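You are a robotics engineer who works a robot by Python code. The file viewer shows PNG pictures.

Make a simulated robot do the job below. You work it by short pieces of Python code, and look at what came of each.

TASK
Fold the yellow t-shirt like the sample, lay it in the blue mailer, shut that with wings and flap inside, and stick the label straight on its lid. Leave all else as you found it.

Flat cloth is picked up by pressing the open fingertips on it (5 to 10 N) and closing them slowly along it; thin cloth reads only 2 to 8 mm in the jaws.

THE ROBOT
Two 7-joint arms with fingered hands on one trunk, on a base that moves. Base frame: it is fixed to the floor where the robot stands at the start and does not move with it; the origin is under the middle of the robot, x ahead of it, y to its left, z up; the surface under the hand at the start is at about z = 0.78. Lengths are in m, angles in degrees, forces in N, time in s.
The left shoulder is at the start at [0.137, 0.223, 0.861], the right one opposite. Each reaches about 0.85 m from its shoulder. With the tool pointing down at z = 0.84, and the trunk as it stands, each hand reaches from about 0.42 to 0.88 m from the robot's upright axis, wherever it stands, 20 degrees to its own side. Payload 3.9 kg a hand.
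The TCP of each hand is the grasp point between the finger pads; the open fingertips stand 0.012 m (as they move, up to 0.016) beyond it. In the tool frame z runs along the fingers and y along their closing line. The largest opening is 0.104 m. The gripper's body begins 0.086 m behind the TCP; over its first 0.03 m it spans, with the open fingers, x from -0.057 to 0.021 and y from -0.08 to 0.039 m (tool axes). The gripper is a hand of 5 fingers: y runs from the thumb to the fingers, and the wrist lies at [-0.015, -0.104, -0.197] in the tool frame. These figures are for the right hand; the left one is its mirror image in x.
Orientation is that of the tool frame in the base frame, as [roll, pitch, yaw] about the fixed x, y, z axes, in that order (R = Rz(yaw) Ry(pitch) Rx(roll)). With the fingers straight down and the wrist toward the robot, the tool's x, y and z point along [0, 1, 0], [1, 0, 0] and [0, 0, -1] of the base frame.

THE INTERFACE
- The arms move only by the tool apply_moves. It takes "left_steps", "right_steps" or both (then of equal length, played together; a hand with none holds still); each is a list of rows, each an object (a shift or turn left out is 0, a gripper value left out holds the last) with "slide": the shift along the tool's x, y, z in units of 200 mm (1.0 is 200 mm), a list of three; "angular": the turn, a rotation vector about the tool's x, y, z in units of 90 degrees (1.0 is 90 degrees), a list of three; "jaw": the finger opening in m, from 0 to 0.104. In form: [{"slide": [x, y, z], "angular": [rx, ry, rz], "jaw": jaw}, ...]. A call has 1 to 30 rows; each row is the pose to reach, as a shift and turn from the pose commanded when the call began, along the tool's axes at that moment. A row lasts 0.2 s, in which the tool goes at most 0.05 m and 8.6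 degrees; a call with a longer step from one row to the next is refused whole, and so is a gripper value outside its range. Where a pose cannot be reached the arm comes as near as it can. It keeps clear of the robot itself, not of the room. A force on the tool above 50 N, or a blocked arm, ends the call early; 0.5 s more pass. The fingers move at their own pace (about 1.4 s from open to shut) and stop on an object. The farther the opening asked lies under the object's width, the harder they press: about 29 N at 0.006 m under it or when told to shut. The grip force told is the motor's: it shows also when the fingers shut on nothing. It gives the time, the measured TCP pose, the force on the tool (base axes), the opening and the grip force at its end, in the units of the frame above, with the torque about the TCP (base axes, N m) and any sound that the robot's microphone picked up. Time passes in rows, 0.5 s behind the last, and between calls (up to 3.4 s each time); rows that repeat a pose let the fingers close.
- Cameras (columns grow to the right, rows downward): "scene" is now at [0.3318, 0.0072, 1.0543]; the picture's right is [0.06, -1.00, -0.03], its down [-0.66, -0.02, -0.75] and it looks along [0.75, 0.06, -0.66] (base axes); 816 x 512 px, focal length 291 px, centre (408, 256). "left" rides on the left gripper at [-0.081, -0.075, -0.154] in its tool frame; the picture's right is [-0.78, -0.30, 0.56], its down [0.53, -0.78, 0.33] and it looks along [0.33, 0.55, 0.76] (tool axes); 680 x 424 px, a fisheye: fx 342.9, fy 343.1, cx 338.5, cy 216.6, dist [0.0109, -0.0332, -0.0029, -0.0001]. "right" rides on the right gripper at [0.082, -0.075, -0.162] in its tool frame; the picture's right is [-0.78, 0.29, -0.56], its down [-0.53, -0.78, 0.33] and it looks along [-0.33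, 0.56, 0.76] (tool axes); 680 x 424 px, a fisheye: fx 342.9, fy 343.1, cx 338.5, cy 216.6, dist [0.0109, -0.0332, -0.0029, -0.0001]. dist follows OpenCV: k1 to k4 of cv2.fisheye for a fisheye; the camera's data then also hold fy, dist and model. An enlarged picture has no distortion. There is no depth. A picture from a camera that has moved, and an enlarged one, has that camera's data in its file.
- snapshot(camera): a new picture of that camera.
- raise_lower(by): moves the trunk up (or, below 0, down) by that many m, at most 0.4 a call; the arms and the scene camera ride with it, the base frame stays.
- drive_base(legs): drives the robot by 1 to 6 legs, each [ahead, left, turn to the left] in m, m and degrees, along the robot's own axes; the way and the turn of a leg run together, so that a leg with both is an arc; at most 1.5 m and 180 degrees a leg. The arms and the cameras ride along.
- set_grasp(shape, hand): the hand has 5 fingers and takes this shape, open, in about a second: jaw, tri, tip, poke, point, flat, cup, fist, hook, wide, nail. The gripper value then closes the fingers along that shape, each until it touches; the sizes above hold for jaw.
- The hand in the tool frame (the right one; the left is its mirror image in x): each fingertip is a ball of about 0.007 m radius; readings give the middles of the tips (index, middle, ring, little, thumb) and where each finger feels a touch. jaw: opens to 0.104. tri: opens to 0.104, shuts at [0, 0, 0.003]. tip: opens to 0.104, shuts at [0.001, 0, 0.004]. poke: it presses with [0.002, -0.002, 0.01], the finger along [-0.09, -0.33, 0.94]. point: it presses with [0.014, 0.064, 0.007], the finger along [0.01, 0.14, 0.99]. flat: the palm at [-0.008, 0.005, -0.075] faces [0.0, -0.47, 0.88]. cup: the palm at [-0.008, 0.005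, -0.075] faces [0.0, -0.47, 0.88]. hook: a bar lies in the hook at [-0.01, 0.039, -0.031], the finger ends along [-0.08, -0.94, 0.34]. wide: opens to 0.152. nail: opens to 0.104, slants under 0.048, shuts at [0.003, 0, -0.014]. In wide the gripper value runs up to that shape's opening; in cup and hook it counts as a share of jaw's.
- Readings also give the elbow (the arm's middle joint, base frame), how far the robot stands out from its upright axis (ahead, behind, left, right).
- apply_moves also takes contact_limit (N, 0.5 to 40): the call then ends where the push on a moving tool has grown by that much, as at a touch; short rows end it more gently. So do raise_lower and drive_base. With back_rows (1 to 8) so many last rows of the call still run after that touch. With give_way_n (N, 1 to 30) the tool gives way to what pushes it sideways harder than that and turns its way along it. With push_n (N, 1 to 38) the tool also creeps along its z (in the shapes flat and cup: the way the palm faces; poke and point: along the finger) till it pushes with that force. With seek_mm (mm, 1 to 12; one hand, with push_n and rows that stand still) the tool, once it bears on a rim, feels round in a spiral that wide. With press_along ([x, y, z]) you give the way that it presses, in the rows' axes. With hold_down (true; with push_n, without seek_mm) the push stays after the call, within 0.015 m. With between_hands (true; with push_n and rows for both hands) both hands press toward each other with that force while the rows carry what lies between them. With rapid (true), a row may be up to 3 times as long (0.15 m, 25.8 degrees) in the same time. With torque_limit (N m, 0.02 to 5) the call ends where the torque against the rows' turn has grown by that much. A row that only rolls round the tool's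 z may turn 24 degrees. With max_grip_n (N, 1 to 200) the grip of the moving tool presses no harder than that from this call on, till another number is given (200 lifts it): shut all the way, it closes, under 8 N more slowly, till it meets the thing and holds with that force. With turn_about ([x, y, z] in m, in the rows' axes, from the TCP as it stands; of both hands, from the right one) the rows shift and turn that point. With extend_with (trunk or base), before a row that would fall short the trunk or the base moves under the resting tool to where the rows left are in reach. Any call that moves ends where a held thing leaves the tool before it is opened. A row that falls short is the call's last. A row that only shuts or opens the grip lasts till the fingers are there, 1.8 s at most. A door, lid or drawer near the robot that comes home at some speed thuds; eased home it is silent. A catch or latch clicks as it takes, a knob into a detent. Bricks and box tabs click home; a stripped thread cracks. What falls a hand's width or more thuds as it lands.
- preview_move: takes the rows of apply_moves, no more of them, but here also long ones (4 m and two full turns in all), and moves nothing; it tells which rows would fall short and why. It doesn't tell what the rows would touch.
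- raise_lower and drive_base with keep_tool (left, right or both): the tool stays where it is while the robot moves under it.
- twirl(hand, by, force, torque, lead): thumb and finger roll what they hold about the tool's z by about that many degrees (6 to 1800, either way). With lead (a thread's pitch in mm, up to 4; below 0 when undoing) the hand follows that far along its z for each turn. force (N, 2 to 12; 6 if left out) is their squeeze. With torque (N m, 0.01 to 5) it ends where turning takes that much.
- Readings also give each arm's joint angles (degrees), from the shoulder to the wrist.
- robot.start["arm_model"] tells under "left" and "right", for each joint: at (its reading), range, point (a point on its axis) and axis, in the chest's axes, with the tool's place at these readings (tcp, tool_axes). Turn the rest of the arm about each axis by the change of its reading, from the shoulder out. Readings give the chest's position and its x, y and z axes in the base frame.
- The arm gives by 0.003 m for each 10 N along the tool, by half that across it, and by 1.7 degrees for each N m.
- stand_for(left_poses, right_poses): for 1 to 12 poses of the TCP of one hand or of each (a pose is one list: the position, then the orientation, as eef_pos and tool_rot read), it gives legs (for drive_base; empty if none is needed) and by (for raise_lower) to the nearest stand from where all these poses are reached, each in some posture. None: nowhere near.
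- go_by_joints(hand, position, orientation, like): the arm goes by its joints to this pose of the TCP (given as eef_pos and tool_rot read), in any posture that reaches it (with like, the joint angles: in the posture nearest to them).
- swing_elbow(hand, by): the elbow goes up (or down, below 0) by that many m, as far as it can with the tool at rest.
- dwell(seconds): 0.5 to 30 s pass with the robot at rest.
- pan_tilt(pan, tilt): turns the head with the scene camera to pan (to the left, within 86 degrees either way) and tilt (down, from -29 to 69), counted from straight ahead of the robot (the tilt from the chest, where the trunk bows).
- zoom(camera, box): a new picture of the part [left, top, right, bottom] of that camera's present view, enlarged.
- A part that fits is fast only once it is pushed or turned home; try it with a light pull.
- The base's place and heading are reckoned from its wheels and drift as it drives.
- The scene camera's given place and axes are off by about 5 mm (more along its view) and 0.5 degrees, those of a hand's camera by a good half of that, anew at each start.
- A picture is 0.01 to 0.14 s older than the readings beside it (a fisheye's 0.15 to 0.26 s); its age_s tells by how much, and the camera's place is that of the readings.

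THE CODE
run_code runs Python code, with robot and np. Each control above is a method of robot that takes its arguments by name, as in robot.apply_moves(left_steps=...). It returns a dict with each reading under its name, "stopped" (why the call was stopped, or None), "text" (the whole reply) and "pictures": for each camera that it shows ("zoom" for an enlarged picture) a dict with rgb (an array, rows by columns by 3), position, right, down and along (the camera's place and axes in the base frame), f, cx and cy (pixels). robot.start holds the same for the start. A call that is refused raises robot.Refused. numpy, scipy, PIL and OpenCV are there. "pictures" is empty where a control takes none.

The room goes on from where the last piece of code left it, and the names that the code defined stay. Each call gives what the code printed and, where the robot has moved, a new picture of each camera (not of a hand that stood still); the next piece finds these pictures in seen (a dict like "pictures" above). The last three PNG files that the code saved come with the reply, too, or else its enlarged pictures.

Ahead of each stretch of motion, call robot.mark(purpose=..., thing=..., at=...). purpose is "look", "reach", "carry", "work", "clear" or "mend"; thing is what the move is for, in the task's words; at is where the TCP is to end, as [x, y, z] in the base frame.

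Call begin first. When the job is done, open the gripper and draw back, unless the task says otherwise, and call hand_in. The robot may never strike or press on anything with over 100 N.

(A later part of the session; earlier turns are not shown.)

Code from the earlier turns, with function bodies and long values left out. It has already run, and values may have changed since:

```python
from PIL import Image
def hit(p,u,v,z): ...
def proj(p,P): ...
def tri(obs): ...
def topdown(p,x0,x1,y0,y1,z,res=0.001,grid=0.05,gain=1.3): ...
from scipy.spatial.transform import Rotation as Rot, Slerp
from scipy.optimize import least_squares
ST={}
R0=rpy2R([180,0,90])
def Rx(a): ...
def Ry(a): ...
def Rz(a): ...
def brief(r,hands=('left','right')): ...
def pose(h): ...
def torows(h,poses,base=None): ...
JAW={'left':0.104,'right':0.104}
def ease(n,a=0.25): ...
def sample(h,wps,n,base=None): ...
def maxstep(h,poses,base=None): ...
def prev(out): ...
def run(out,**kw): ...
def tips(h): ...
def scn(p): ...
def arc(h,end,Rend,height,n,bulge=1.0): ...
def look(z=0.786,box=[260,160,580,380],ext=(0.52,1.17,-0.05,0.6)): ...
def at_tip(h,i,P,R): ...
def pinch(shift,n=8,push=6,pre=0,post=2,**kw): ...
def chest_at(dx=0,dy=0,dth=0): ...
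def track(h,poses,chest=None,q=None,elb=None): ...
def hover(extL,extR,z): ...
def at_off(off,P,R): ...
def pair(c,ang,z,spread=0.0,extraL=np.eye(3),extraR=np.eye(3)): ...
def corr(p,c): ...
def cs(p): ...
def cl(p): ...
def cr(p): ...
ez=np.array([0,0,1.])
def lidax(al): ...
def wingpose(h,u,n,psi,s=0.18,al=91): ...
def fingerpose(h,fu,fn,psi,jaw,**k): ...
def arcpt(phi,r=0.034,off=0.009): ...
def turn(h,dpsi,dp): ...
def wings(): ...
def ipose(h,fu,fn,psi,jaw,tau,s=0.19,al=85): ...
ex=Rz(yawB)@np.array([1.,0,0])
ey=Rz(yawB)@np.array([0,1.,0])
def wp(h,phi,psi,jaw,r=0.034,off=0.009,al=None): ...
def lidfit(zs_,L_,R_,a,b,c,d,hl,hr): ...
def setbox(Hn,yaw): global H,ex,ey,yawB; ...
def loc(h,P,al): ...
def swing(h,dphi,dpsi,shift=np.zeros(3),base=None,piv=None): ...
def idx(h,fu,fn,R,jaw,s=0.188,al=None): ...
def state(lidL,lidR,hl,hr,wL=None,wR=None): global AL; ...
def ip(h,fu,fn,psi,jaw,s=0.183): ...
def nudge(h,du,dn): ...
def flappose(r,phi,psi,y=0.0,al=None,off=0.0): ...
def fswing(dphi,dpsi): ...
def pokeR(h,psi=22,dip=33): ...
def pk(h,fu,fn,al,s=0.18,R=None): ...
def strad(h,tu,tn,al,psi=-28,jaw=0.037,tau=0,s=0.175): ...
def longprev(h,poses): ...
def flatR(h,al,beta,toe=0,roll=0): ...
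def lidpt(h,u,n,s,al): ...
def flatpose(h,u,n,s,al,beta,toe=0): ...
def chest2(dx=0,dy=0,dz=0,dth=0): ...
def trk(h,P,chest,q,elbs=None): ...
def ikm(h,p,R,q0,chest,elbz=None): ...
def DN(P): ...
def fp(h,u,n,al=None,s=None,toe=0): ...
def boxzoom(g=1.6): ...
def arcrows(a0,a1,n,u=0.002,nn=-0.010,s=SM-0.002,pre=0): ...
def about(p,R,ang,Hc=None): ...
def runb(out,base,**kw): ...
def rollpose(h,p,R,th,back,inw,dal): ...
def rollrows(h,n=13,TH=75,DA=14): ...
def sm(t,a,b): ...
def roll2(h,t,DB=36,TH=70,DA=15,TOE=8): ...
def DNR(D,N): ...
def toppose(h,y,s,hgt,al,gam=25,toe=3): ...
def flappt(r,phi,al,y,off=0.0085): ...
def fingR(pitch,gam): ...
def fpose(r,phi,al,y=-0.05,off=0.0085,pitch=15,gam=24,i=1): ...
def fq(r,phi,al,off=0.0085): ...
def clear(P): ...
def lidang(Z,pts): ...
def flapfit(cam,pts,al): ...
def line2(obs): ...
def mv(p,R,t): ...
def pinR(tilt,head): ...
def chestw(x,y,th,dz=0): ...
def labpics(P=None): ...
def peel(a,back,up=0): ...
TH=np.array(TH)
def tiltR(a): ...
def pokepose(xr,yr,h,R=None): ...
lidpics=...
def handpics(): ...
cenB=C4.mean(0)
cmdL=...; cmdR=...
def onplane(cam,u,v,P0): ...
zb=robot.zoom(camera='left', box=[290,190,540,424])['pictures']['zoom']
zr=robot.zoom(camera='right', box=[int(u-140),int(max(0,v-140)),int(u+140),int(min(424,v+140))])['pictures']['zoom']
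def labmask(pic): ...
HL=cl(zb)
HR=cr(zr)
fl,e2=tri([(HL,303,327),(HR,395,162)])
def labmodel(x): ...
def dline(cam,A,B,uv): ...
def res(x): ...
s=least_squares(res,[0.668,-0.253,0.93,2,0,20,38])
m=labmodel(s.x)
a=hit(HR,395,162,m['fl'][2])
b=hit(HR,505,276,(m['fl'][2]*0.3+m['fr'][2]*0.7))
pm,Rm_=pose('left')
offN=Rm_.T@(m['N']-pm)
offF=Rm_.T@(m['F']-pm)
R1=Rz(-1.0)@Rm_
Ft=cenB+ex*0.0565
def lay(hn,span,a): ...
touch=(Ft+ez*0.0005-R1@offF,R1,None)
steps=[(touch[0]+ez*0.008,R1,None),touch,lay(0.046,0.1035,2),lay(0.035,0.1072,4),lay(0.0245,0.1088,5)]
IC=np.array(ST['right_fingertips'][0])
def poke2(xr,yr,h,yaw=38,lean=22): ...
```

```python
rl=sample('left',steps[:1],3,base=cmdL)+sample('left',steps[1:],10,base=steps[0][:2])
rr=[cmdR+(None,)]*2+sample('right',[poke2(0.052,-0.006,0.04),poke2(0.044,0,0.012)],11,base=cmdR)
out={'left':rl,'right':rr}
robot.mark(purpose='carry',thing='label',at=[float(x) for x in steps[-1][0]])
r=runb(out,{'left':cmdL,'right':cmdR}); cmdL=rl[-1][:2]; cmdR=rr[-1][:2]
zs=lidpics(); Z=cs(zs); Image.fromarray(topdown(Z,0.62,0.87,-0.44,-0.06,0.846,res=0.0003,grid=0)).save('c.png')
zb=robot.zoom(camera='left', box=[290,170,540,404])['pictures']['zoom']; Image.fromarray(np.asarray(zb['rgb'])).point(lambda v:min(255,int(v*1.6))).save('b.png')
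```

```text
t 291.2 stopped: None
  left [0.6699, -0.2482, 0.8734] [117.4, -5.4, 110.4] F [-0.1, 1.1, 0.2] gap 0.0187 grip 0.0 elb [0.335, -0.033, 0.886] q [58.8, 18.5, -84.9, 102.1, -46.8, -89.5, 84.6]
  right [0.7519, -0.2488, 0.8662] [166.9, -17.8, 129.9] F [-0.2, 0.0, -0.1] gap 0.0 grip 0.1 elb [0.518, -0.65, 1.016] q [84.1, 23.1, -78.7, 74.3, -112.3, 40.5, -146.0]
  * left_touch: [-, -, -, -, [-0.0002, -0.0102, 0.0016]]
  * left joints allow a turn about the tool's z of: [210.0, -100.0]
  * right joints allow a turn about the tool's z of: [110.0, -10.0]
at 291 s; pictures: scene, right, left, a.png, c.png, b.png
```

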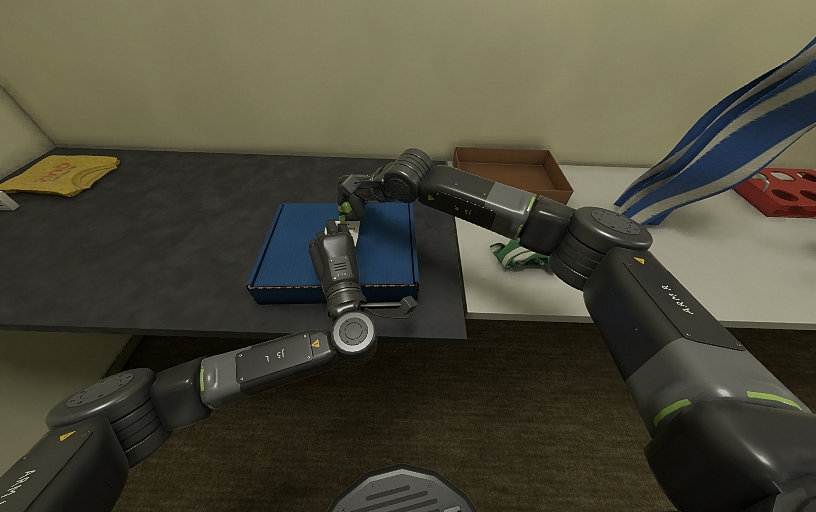

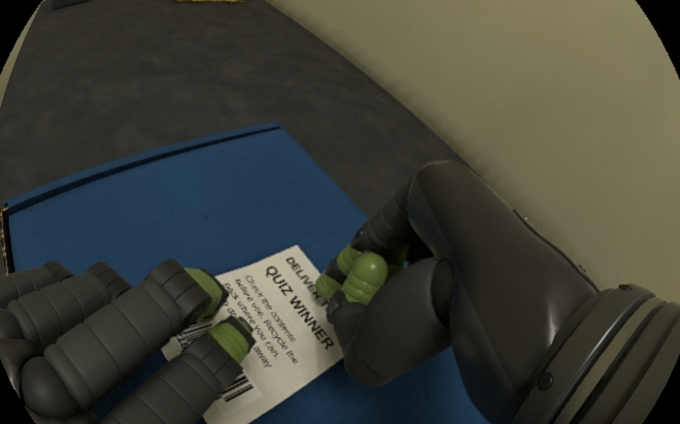

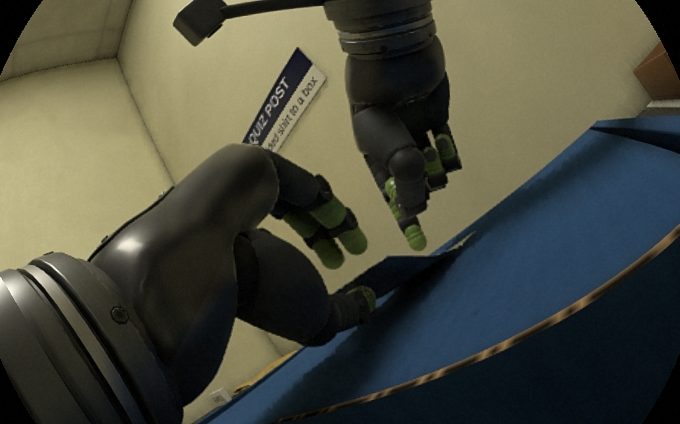

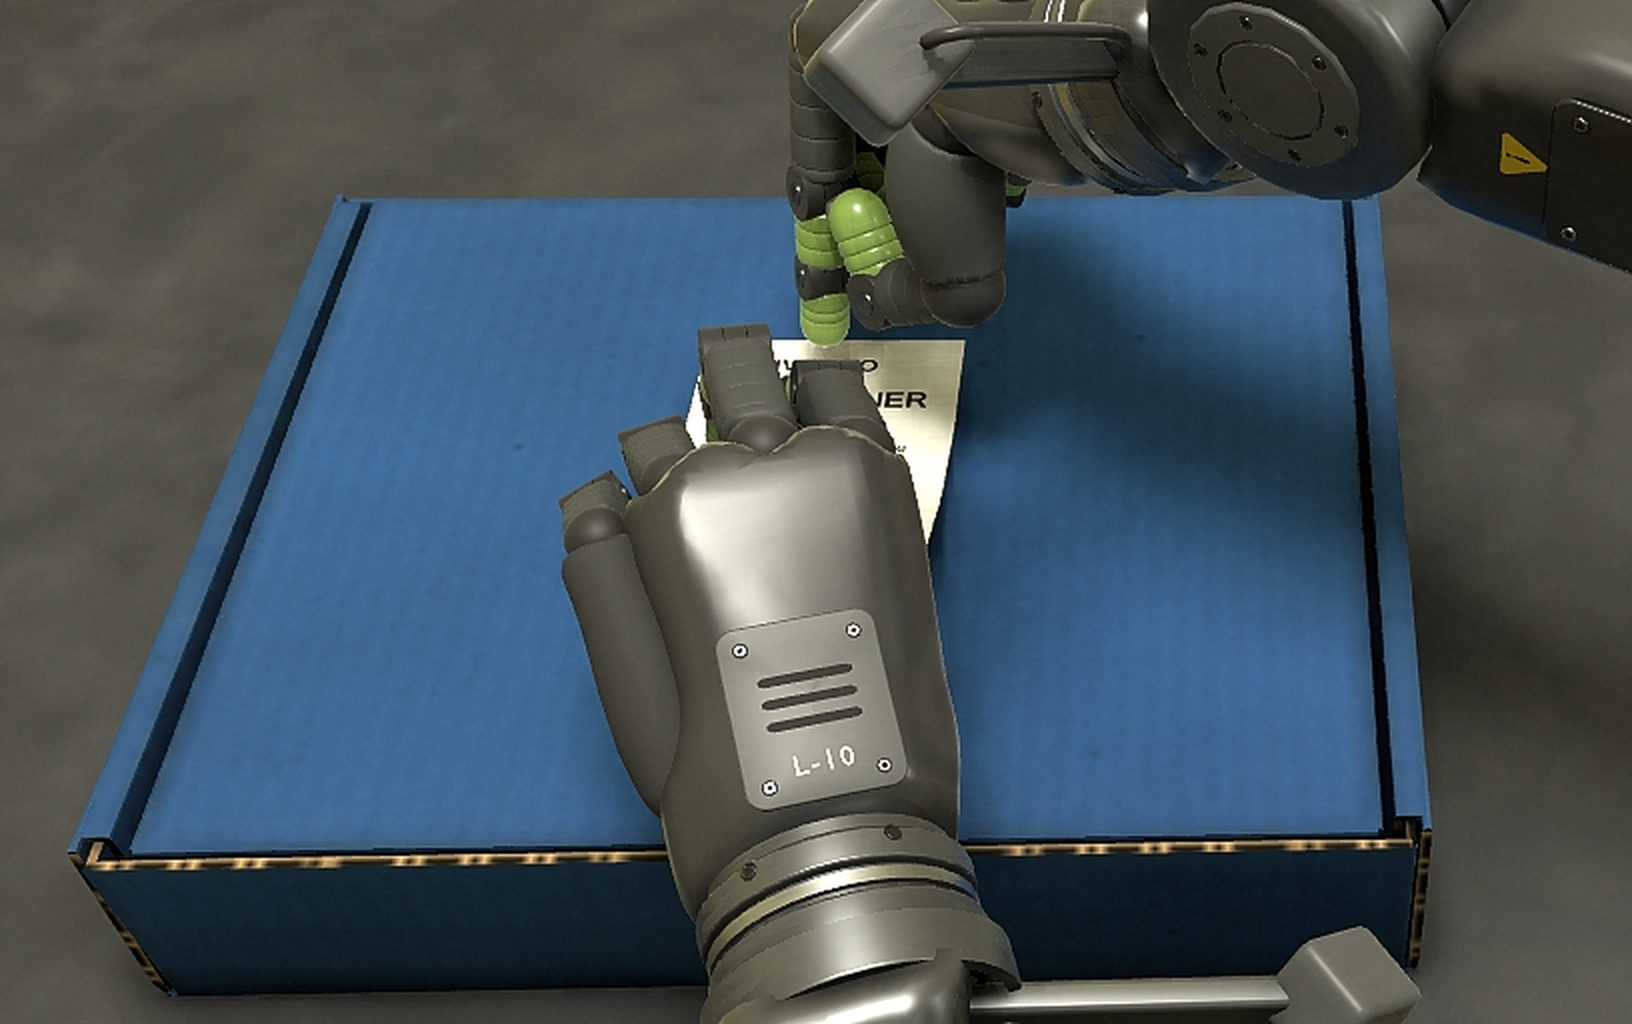

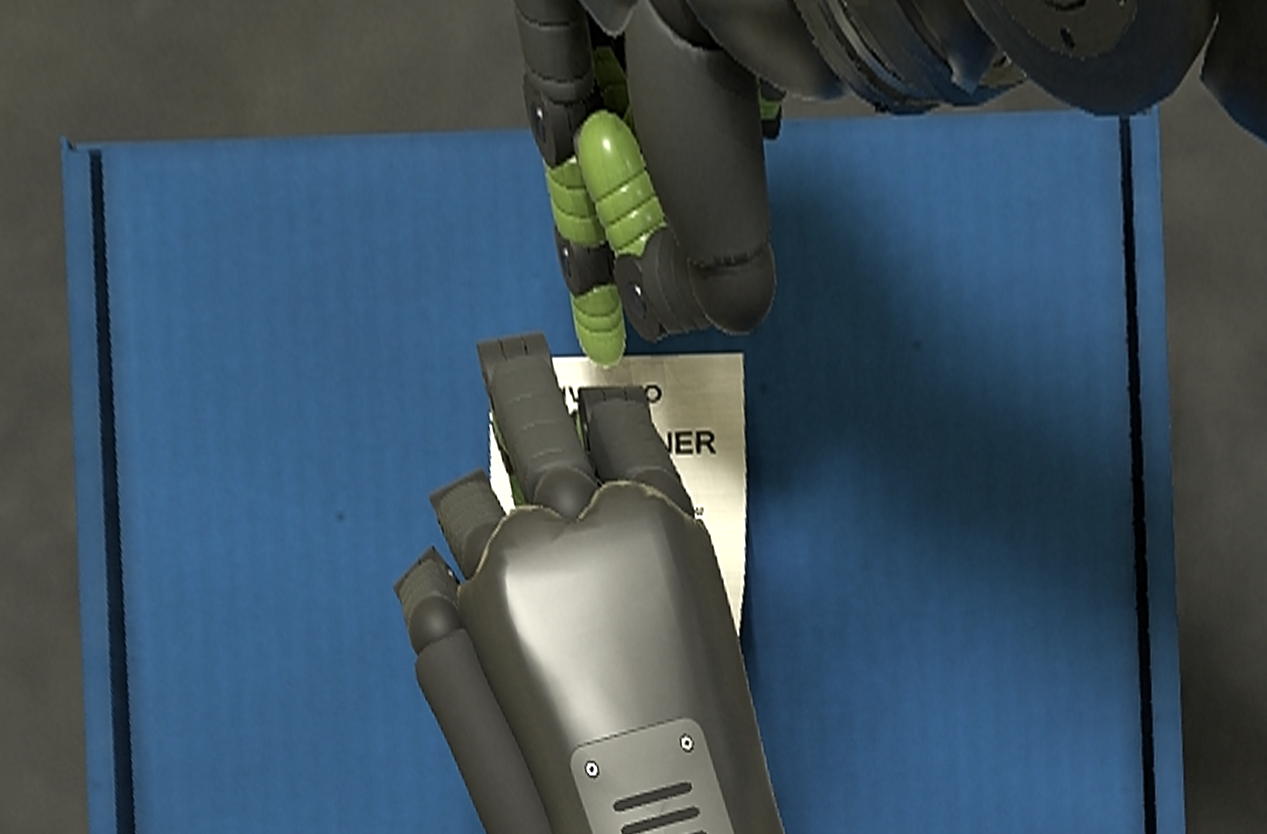

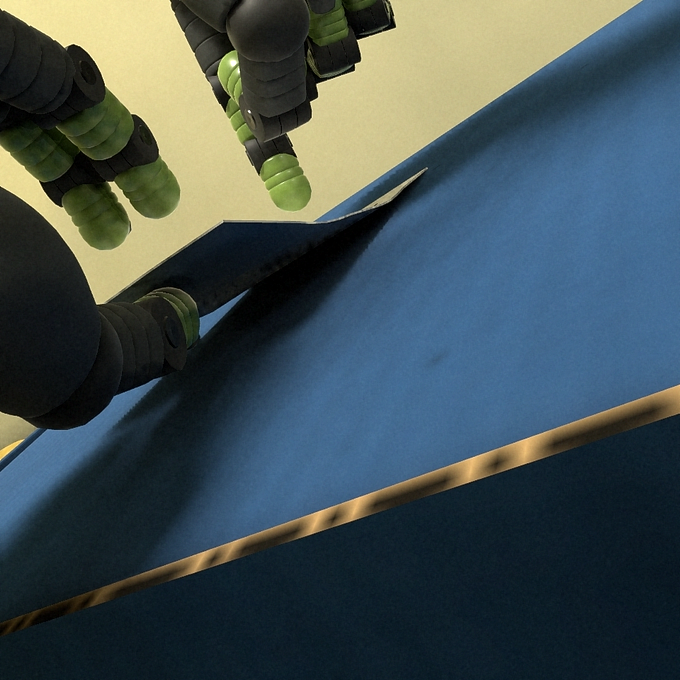

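```python
def dab(xr,yr,F=15,hold=False,lift=0.0,rows=5,yaw=38,lean=22,h0=0.0015):
    global cmdR
    p,R=pose('right'); W=[]
    if lift: W.append((p+ez*lift,R,None)); W.append(poke2(xr,yr,lift,yaw,lean))
    W.append(poke2(xr,yr,h0,yaw,lean))
    n=4 if lift else 2
    run({'right':sample('right',W,n)})
    p,R=pose('right'); d=R.T@np.array([0,0,-1.])
    r=robot.apply_moves(right_steps=[{'slide':[0,0,0],'angular':[0,0,0]}]*rows,push_n=F,press_along=[float(x) for x in d],hold_down=hold); brief(r,('right',)); print(tips('right')[0]); return r
robot.mark(purpose='work',thing='label',at=[float(x) for x in poke2(0.044,0,0)[0]])
r=dab(0.044,0.002)
robot.mark(purpose='work',thing='label',at=[float(x) for x in poke2(0.02,0,0)[0]])
r=dab(0.020,0.002,hold=True,lift=0.009); brief(r,('left',))
zb=robot.zoom(camera='left', box=[290,170,540,404])['pictures']['zoom']; Image.fromarray(np.asarray(zb['rgb'])).point(lambda v:min(255,int(v*1.6))).save('b.png')
zr=robot.zoom(camera='right', box=[180,200,404,424])['pictures']['zoom']; Image.fromarray(np.asarray(zr['rgb'])).point(lambda v:min(255,int(v*1.3))).save('c.png')
```

```text
t 292.0 stopped: None
  right [0.752, -0.2464, 0.8557] [166.5, -17.6, 130.6] F [0.1, 0.0, -0.2] gap 0.0 grip 0.2 elb [0.517, -0.648, 1.01] q [83.2, 22.7, -79.1, 73.6, -112.7, 39.1, -146.8]
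  * left_touch: [-, -, -, -, [-0.0007, -0.0086, 0.002]]
  * right joints allow a turn about the tool's z of: [110.0, -10.0]
t 293.2 stopped: None
  right [0.7527, -0.2458, 0.8538] [165.6, -17.8, 130.8] F [0.0, -1.7, 15.2] gap 0.0 grip 0.1 elb [0.517, -0.647, 1.007] q [82.6, 22.5, -79.0, 73.1, -113.2, 37.9, -147.0]
  * left_mean force: [0.37, 1.3, -0.07]
  * left_touch: [-, -, -, -, [-0.0004, -0.0103, 0.0021]]
  * right_mean force: [0.17, -1.03, 10.38]
  * right_touch: [[-0.0025, 0.0006, 0.0092], -, -, -, -]
  * right joints allow a turn about the tool's z of: [110.0, -10.0]
[ 0.7494 -0.2441  0.852 ]
t 294.5 stopped: None
  right [0.7274, -0.247, 0.8533] [166.8, -17.7, 129.8] F [1.0, -1.1, 12.1] gap 0.0 grip 0.0 elb [0.515, -0.659, 1.007] q [82.3, 24.6, -79.6, 80.2, -118.9, 40.7, -138.8]
  * left_touch: [-, -, -, -, [0.0008, -0.0104, 0.0019]]
  * right_touch: [[-0.0032, 0.0043, 0.0097], -, -, -, -]
  * right joints allow a turn about the tool's z of: [120.0, -10.0]
t 296.1 stopped: None
  right [0.7273, -0.2475, 0.8533] [166.7, -17.6, 129.9] F [-1.4, -2.6, 15.1] gap 0.0 grip 0.1 elb [0.515, -0.659, 1.006] q [82.2, 24.6, -79.6, 80.1, -118.8, 40.6, -139.0]
  * left_mean force: [-0.03, 1.2, 0.0]
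  * left_touch: [-, -, -, -, [-0.0004, -0.0109, 0.0017]]
  * right_mean force: [0.08, -1.89, 14.53]
  * right_touch: [[-0.0033, 0.0051, 0.0086], -, -, -, -]
  * right joints allow a turn about the tool's z of: [120.0, -10.0]
[ 0.7261 -0.2443  0.8505]
t 296.1 stopped: None
  left [0.6694, -0.2487, 0.8737] [117.3, -5.5, 110.5] F [0.0, 1.4, -0.3] gap 0.0178 grip 0.1 elb [0.335, -0.033, 0.886] q [58.8, 18.5, -84.8, 101.8, -46.7, -89.3, 84.8]
  * left_mean force: [-0.03, 1.2, 0.0]
  * left_touch: [-, -, -, -, [-0.0004, -0.0109, 0.0017]]
  * right_mean force: [0.08, -1.89, 14.53]
  * right_touch: [[-0.0033, 0.0051, 0.0086], -, -, -, -]
  * right joints allow a turn about the tool's z of: [120.0, -10.0]
at 296 s; pictures: scene, right, b.png, c.png
```

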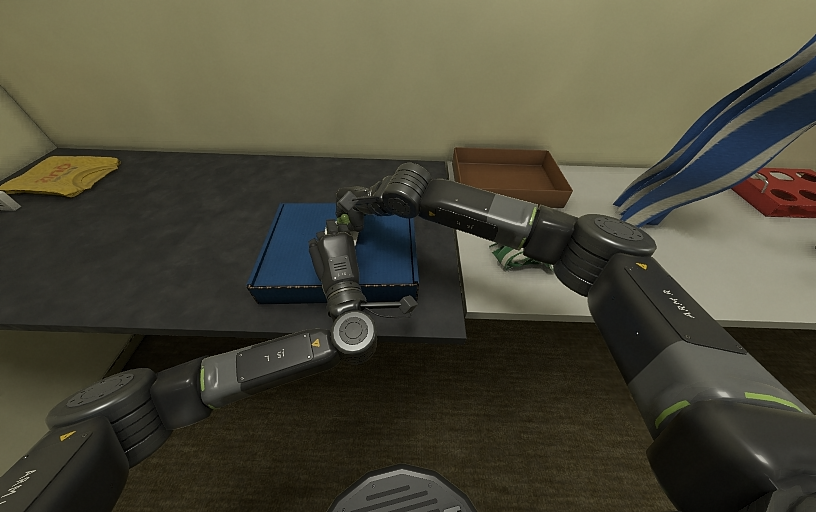

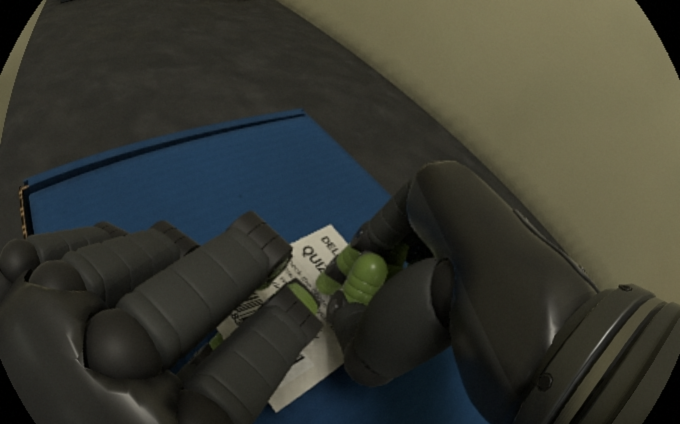

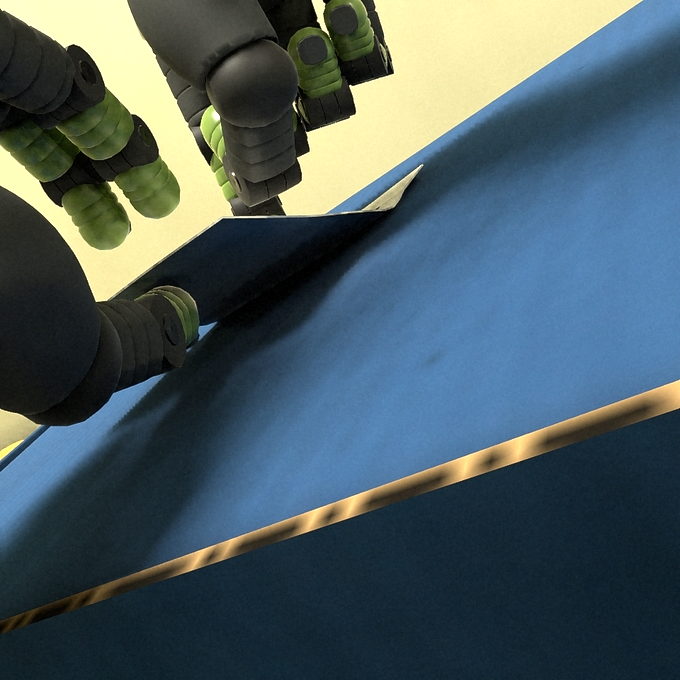

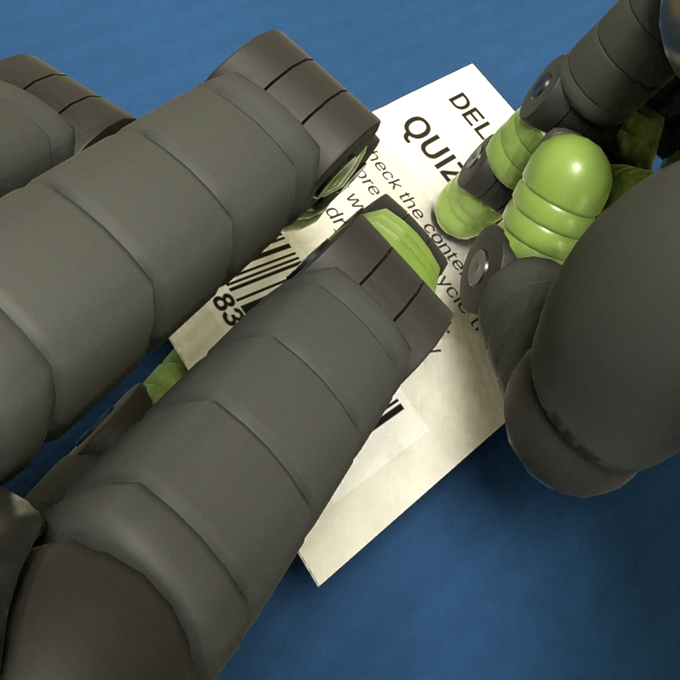

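```python
p,R=cmdL
rows=[(p-ex*0.0035*(i+1),R,None) for i in range(7)]
robot.mark(purpose='clear',thing='label',at=[float(x) for x in rows[-1][0]])
r=runb({'left':rows},{'left':cmdL},contact_limit=14); brief(r,('right',)); print(tips('left')[4],tips('right')[0])
zb=robot.zoom(camera='left', box=[290,170,540,404])['pictures']['zoom']; Image.fromarray(np.asarray(zb['rgb'])).point(lambda v:min(255,int(v*1.6))).save('b.png')
zr=robot.zoom(camera='right', box=[180,200,404,424])['pictures']['zoom']; Image.fromarray(np.asarray(zr['rgb'])).point(lambda v:min(255,int(v*1.3))).save('c.png')
```

```text
t 298.8 stopped: None
  left [0.6454, -0.2486, 0.8734] [117.4, -5.4, 110.4] F [-0.1, -0.1, -0.2] gap 0.0192 grip 0.0 elb [0.328, -0.027, 0.883] q [57.7, 19.8, -86.3, 106.4, -48.1, -92.6, 83.5]
  * right_touch: [[-0.0047, 0.0078, 0.0104], -, -, -, -]
  * left joints allow a turn about the tool's z of: [220.0, -90.0]
t 298.8 stopped: None
  right [0.7272, -0.2455, 0.8535] [166.5, -17.7, 130.1] F [0.1, 1.3, 14.2] gap 0.0 grip 0.1 elb [0.515, -0.659, 1.006] q [82.2, 24.5, -79.6, 80.0, -118.8, 40.3, -139.0]
  * right_touch: [[-0.0047, 0.0078, 0.0104], -, -, -, -]
  * left joints allow a turn about the tool's z of: [220.0, -90.0]
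[ 0.6399 -0.2495  0.8568] [ 0.7294 -0.2406  0.8518]
at 299 s; pictures: scene, left, b.png, c.png
```

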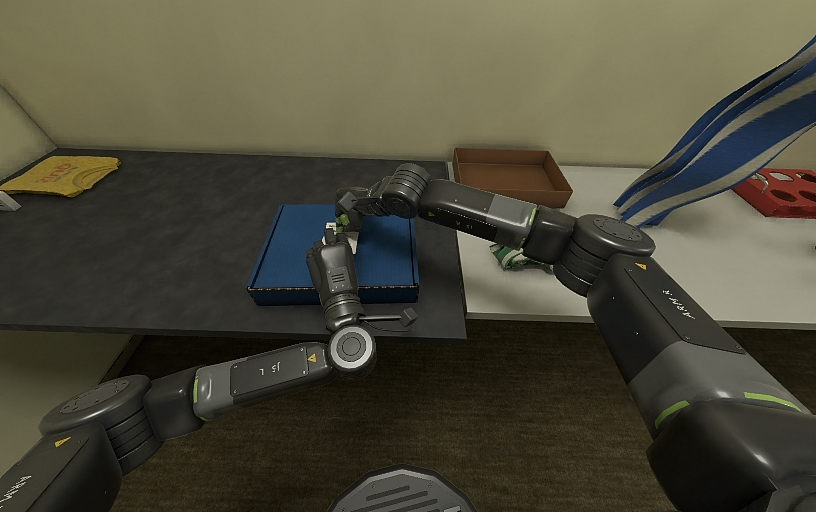

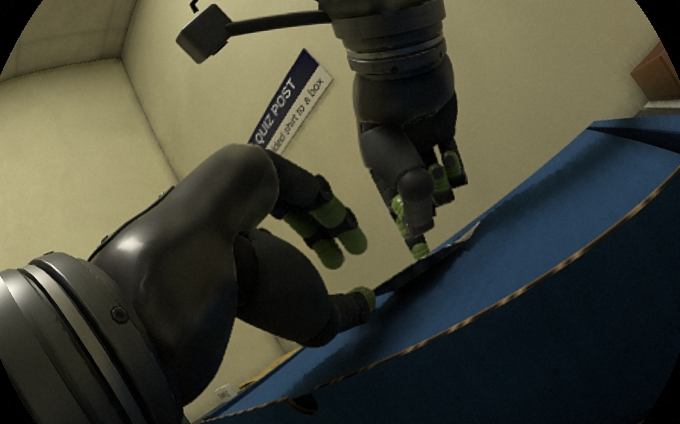

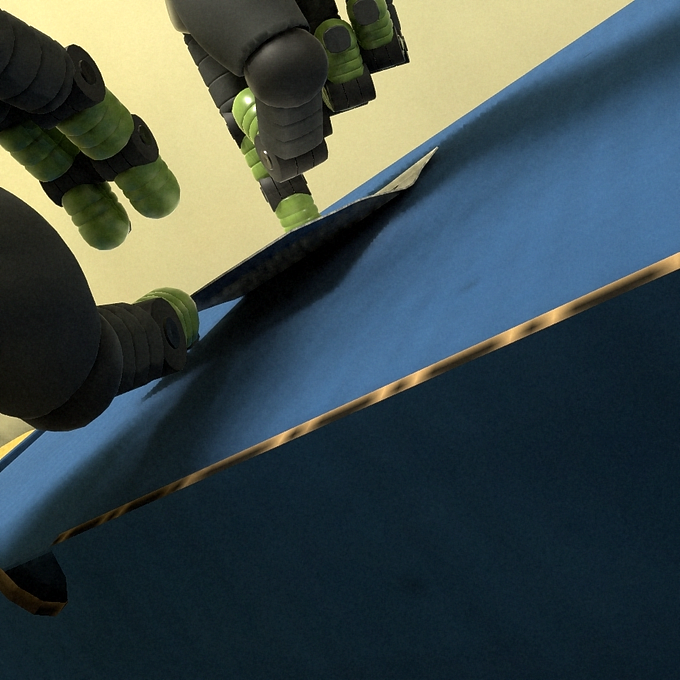

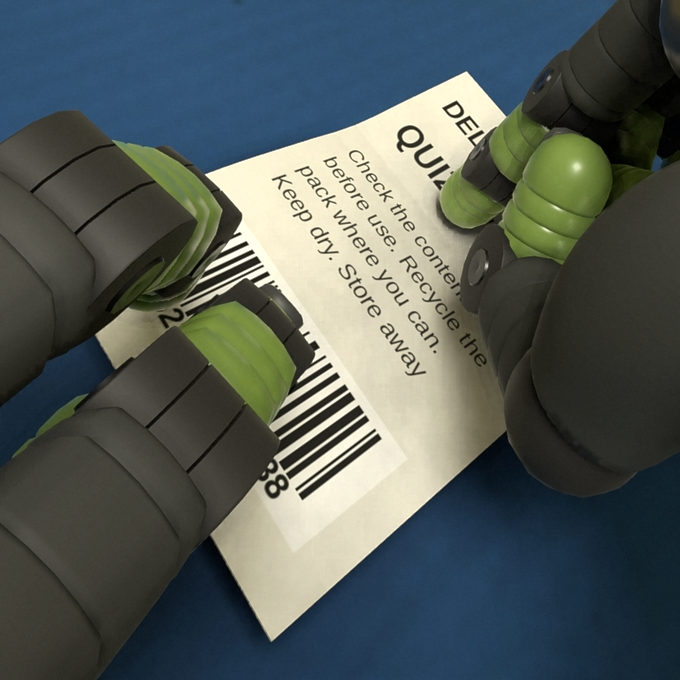

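```python
p,R=pose('left')
WL=[(p-ex*0.04+ez*0.012,R,0.02),(p-ex*0.13+ey*0.17+ez*0.085,Rz(-22)@Rot.from_rotvec(ey*np.radians(12)).as_matrix()@R,0.07)]
JAW['left']=0.018
pr,Rr_=pose('right'); up=ez*0.004
WR=[(pr+ez*0.014+up,Rr_,None)]+[(w[0]+up,w[1],None) for w in(poke2(-0.001,0.002,0.014),poke2(-0.001,0.002,0.001))]
rl=sample('left',WL,10); rr=sample('right',WR,7); rr+=[rr[-1]]*3
out={'left':rl,'right':rr}; print(maxstep('left',rl)); r=prev(out)
def press(F=15,rows=5):
    p,R=pose('right'); d=R.T@np.array([0,0,-1.])
    r=robot.apply_moves(right_steps=[{'slide':[0,0,0],'angular':[0,0,0]}]*rows,push_n=F,press_along=[float(x) for x in d]); brief(r,('right',)); print(tips('right')[0])
if 'every row is in reach' in r['text']:
    robot.mark(purpose='work',thing='label',at=[float(x) for x in poke2(-0.001,0.002,0)[0]])
    r=run(out); press()
    zr=robot.zoom(camera='right', box=[180,170,420,424])['pictures']['zoom']; Image.fromarray(np.asarray(zr['rgb'])).point(lambda v:min(255,int(v*1.3))).save('c.png')
    zs=lidpics()
```

```text
0.790998326321244
preview: left hand would fall short: row 7, 8, 9, 10 (row 7: joint 4 at its end (1 is at the shoulder); short by 0.012 m and 1.0 degrees; the last pose is in reach with the trunk moved by 0.05 m; with extend_with the robot looks for a place from which the rows are in reach)
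left fingertips at the last pose, as now bent (base frame): [[0.522, -0.094, 0.967], [0.523, -0.076, 0.97], [0.464, -0.06, 0.991], [0.458, -0.05, 0.996], [0.502, -0.08, 0.943]]
right fingertips at the last pose, as now bent (base frame): [[0.708, -0.244, 0.847], [0.71, -0.275, 0.89], [0.717, -0.291, 0.892], [0.723, -0.303, 0.893], [0.701, -0.261, 0.889]]
at 299 s; pictures: scene
```

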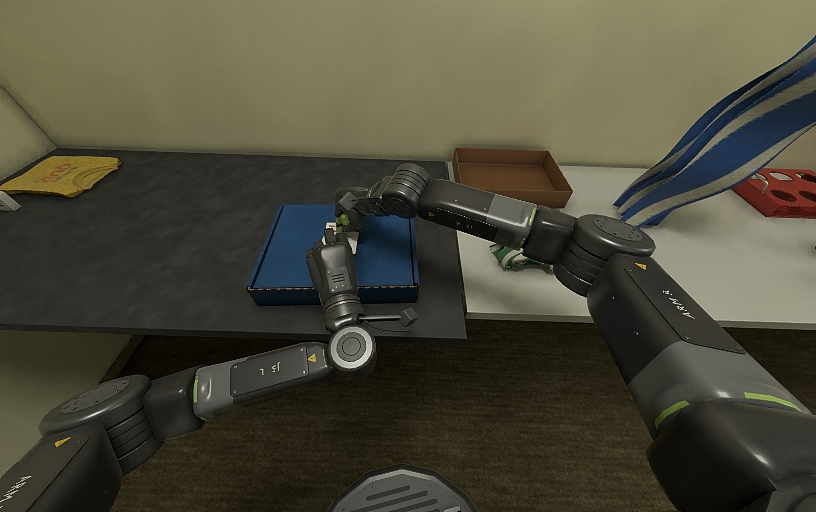

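```python
import re
def cmdoff(h):
    t=robot.preview_move(**{h+'_steps':[{'slide':[0,0,0],'angular':[0,0,0]}]})['text']
    L=[l for l in t.split('\n') if l.startswith(h+' fingertips')][0]; P=np.array(eval(L.split(':',1)[1])); return (P-tips(h)).mean(0)
o_=cmdoff('right'); print(o_)
WL=[(p-ex*0.035+ez*0.014,R,0.02),(np.array([0.575,-0.04,0.95]),Rz(-14)@Rot.from_rotvec(ey*np.radians(12)).as_matrix()@R,0.08)]
baseR=(pr+o_,Rr_)
WR=[(pr+ez*0.012,Rr_,None),poke2(-0.001,0.002,0.013),poke2(-0.001,0.002,0.0005)]
rl=sample('left',WL,10); rr=sample('right',WR,8,base=baseR); rr+=[rr[-1]]*2
out={'left':rl,'right':rr}; print(maxstep('left',rl))
r=robot.preview_move(left_steps=torows('left',rl),right_steps=torows('right',rr,baseR)); print(r['text'])
if 'every row is in reach' in r['text']:
    robot.mark(purpose='work',thing='label',at=[float(x) for x in WR[-1][0]])
    r=runb(out,{'right':baseR}); press()
    zr=robot.zoom(camera='right', box=[180,170,420,424])['pictures']['zoom']; Image.fromarray(np.asarray(zr['rgb'])).point(lambda v:min(255,int(v*1.3))).save('c.png')
    zs=lidpics()
```

```text
[-0.0005 -0.0008 -0.0096]
0.921491522349183
every row is in reach
left fingertips at the last pose, as now bent (base frame): [[0.589, -0.049, 0.958], [0.588, -0.031, 0.961], [0.526, -0.024, 0.983], [0.52, -0.014, 0.988], [0.567, -0.038, 0.935]]
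right fingertips at the last pose, as now bent (base frame): [[0.709, -0.243, 0.852], [0.71, -0.274, 0.895], [0.718, -0.29, 0.897], [0.723, -0.302, 0.898], [0.702, -0.26, 0.894]]
t 302.0 stopped: None
  left [0.5758, -0.0399, 0.9492] [129.1, -8.7, 95.0] F [0.1, 0.5, -0.7] gap 0.079 grip 0.1 elb [0.138, 0.155, 1.03] q [65.9, 74.3, -75.2, 133.6, -18.4, -52.6, 86.6]
  right [0.7065, -0.2474, 0.8548] [167.6, -17.5, 129.6] F [0.1, -0.1, -0.4] gap 0.0 grip 0.0 elb [0.513, -0.668, 1.007] q [82.2, 26.2, -79.8, 85.8, -122.0, 43.1, -134.0]
  * left joints allow a turn about the tool's z of: [40.0, -130.0]
  * right joints allow a turn about the tool's z of: [130.0, -20.0]
t 303.6 stopped: None
  right [0.7074, -0.2467, 0.8535] [166.7, -17.6, 129.9] F [-0.4, -0.7, 15.0] gap 0.0 grip 0.0 elb [0.512, -0.668, 1.004] q [81.6, 26.2, -79.7, 85.3, -122.7, 41.9, -134.0]
  * left_mean force: [0.56, 0.75, -0.54]
  * right_mean force: [0.29, -0.71, 11.62]
  * right_touch: [[-0.0031, 0.0017, 0.0086], -, -, -, -]
  * right joints allow a turn about the tool's z of: [130.0, -10.0]
[ 0.7063 -0.245   0.8516]
at 304 s; pictures: scene, right, left, c.png, a.png
```

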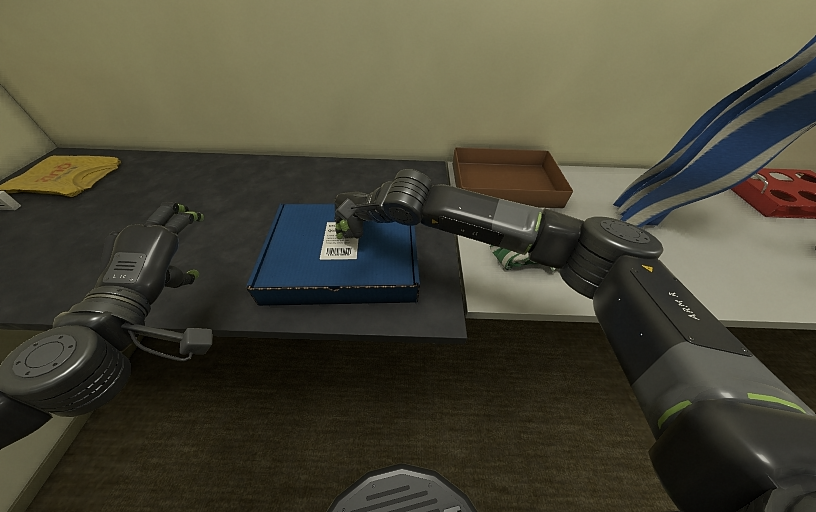

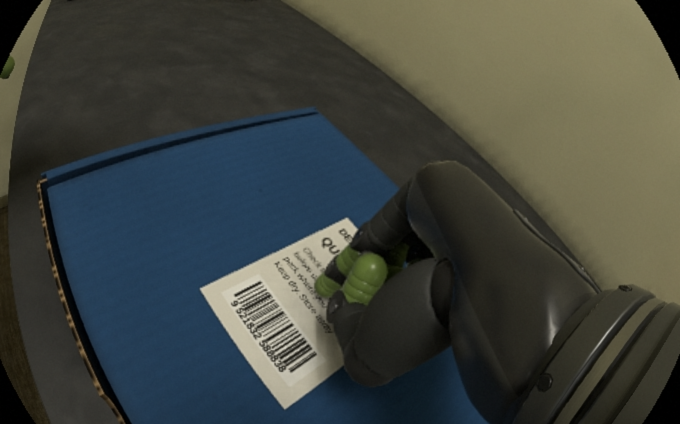

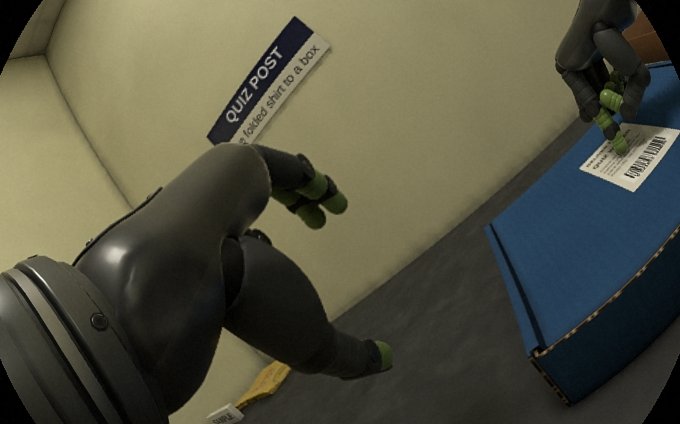

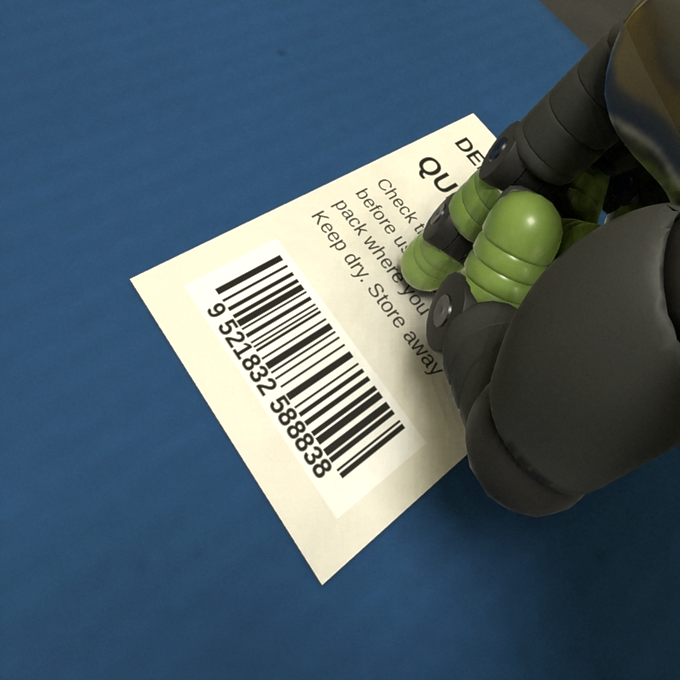

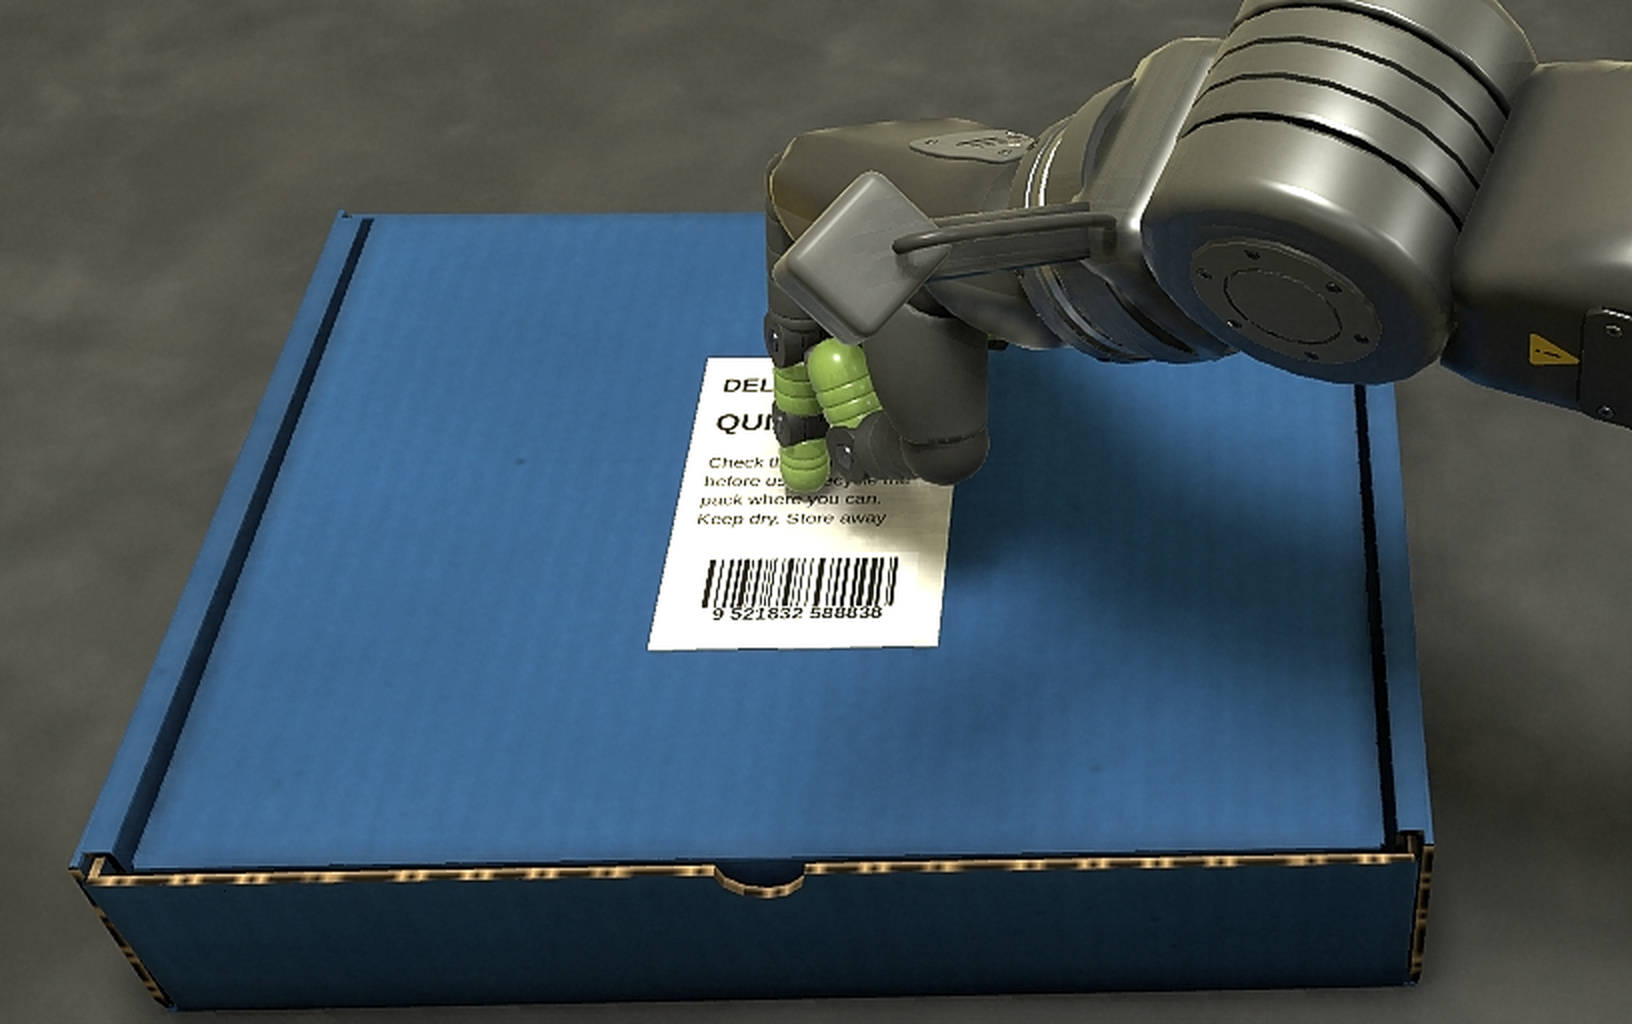

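```python
print(pose('right'))
print(cenB)
print(cmdoff('right'))
print(poke2(-0.040,0.002,0.013))
print(poke2(-0.040,0.002,0.0))
```

```text
(array([ 0.7074, -0.2467,  0.8535]), array([[-0.6114,  0.7912, -0.0123],
       [ 0.7313,  0.5709,  0.3733],
       [ 0.3024,  0.2193, -0.9276]]))
[ 0.7058 -0.2481  0.8455]
[-0.0004 -0.0006 -0.0107]
(array([ 0.6677, -0.249 ,  0.8671]), array([[-0.6136,  0.7895, -0.013 ],
       [ 0.7291,  0.5729,  0.3744],
       [ 0.303 ,  0.2202, -0.9272]]), None)
(array([ 0.6677, -0.249 ,  0.8541]), array([[-0.6136,  0.7895, -0.013 ],
       [ 0.7291,  0.5729,  0.3744],
       [ 0.303 ,  0.2202, -0.9272]]), None)
at 304 s; pictures: scene
```

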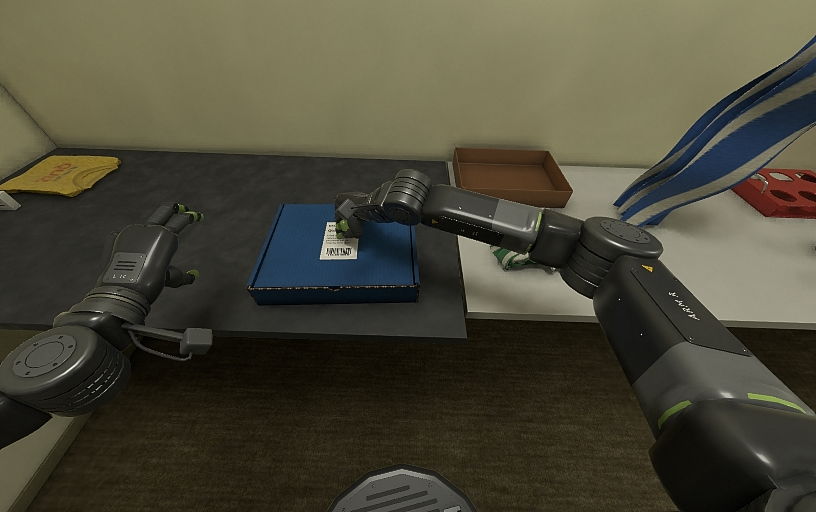

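```python
Image.fromarray(np.asarray(robot.start['pictures']['scene']['rgb'])).resize((1632,1024),Image.LANCZOS).save('a.png')
z=robot.zoom(camera='scene', box=[560,0,816,260])['pictures']['zoom']
Image.fromarray(np.asarray(z['rgb'])).save('b.png')
print({k:v for k,v in robot.start['pictures']['scene'].items() if k!='rgb'})
S=robot.snapshot(camera='scene')['pictures']['scene']
print({k:v for k,v in S.items() if k!='rgb'})
```

```text
{'position': array([0.3318, 0.0072, 1.0543]), 'right': array([ 0.0554, -0.9981, -0.0277]), 'down': array([-0.6609, -0.0159, -0.7503]), 'along': array([ 0.7484,  0.0599, -0.6605]), 'f': 291.1, 'cx': 408.0, 'cy': 256.0, 'age_s': 0.027}
{'position': array([ 0.252 , -0.3833,  1.2868]), 'right': array([-0.0011, -0.9996,  0.0273]), 'down': array([-0.7334, -0.0178, -0.6795]), 'along': array([ 0.6798, -0.0208, -0.7331]), 'f': 291.1, 'cx': 408.0, 'cy': 256.0, 'age_s': 0.05}
at 304 s; pictures: a.png, b.png
```

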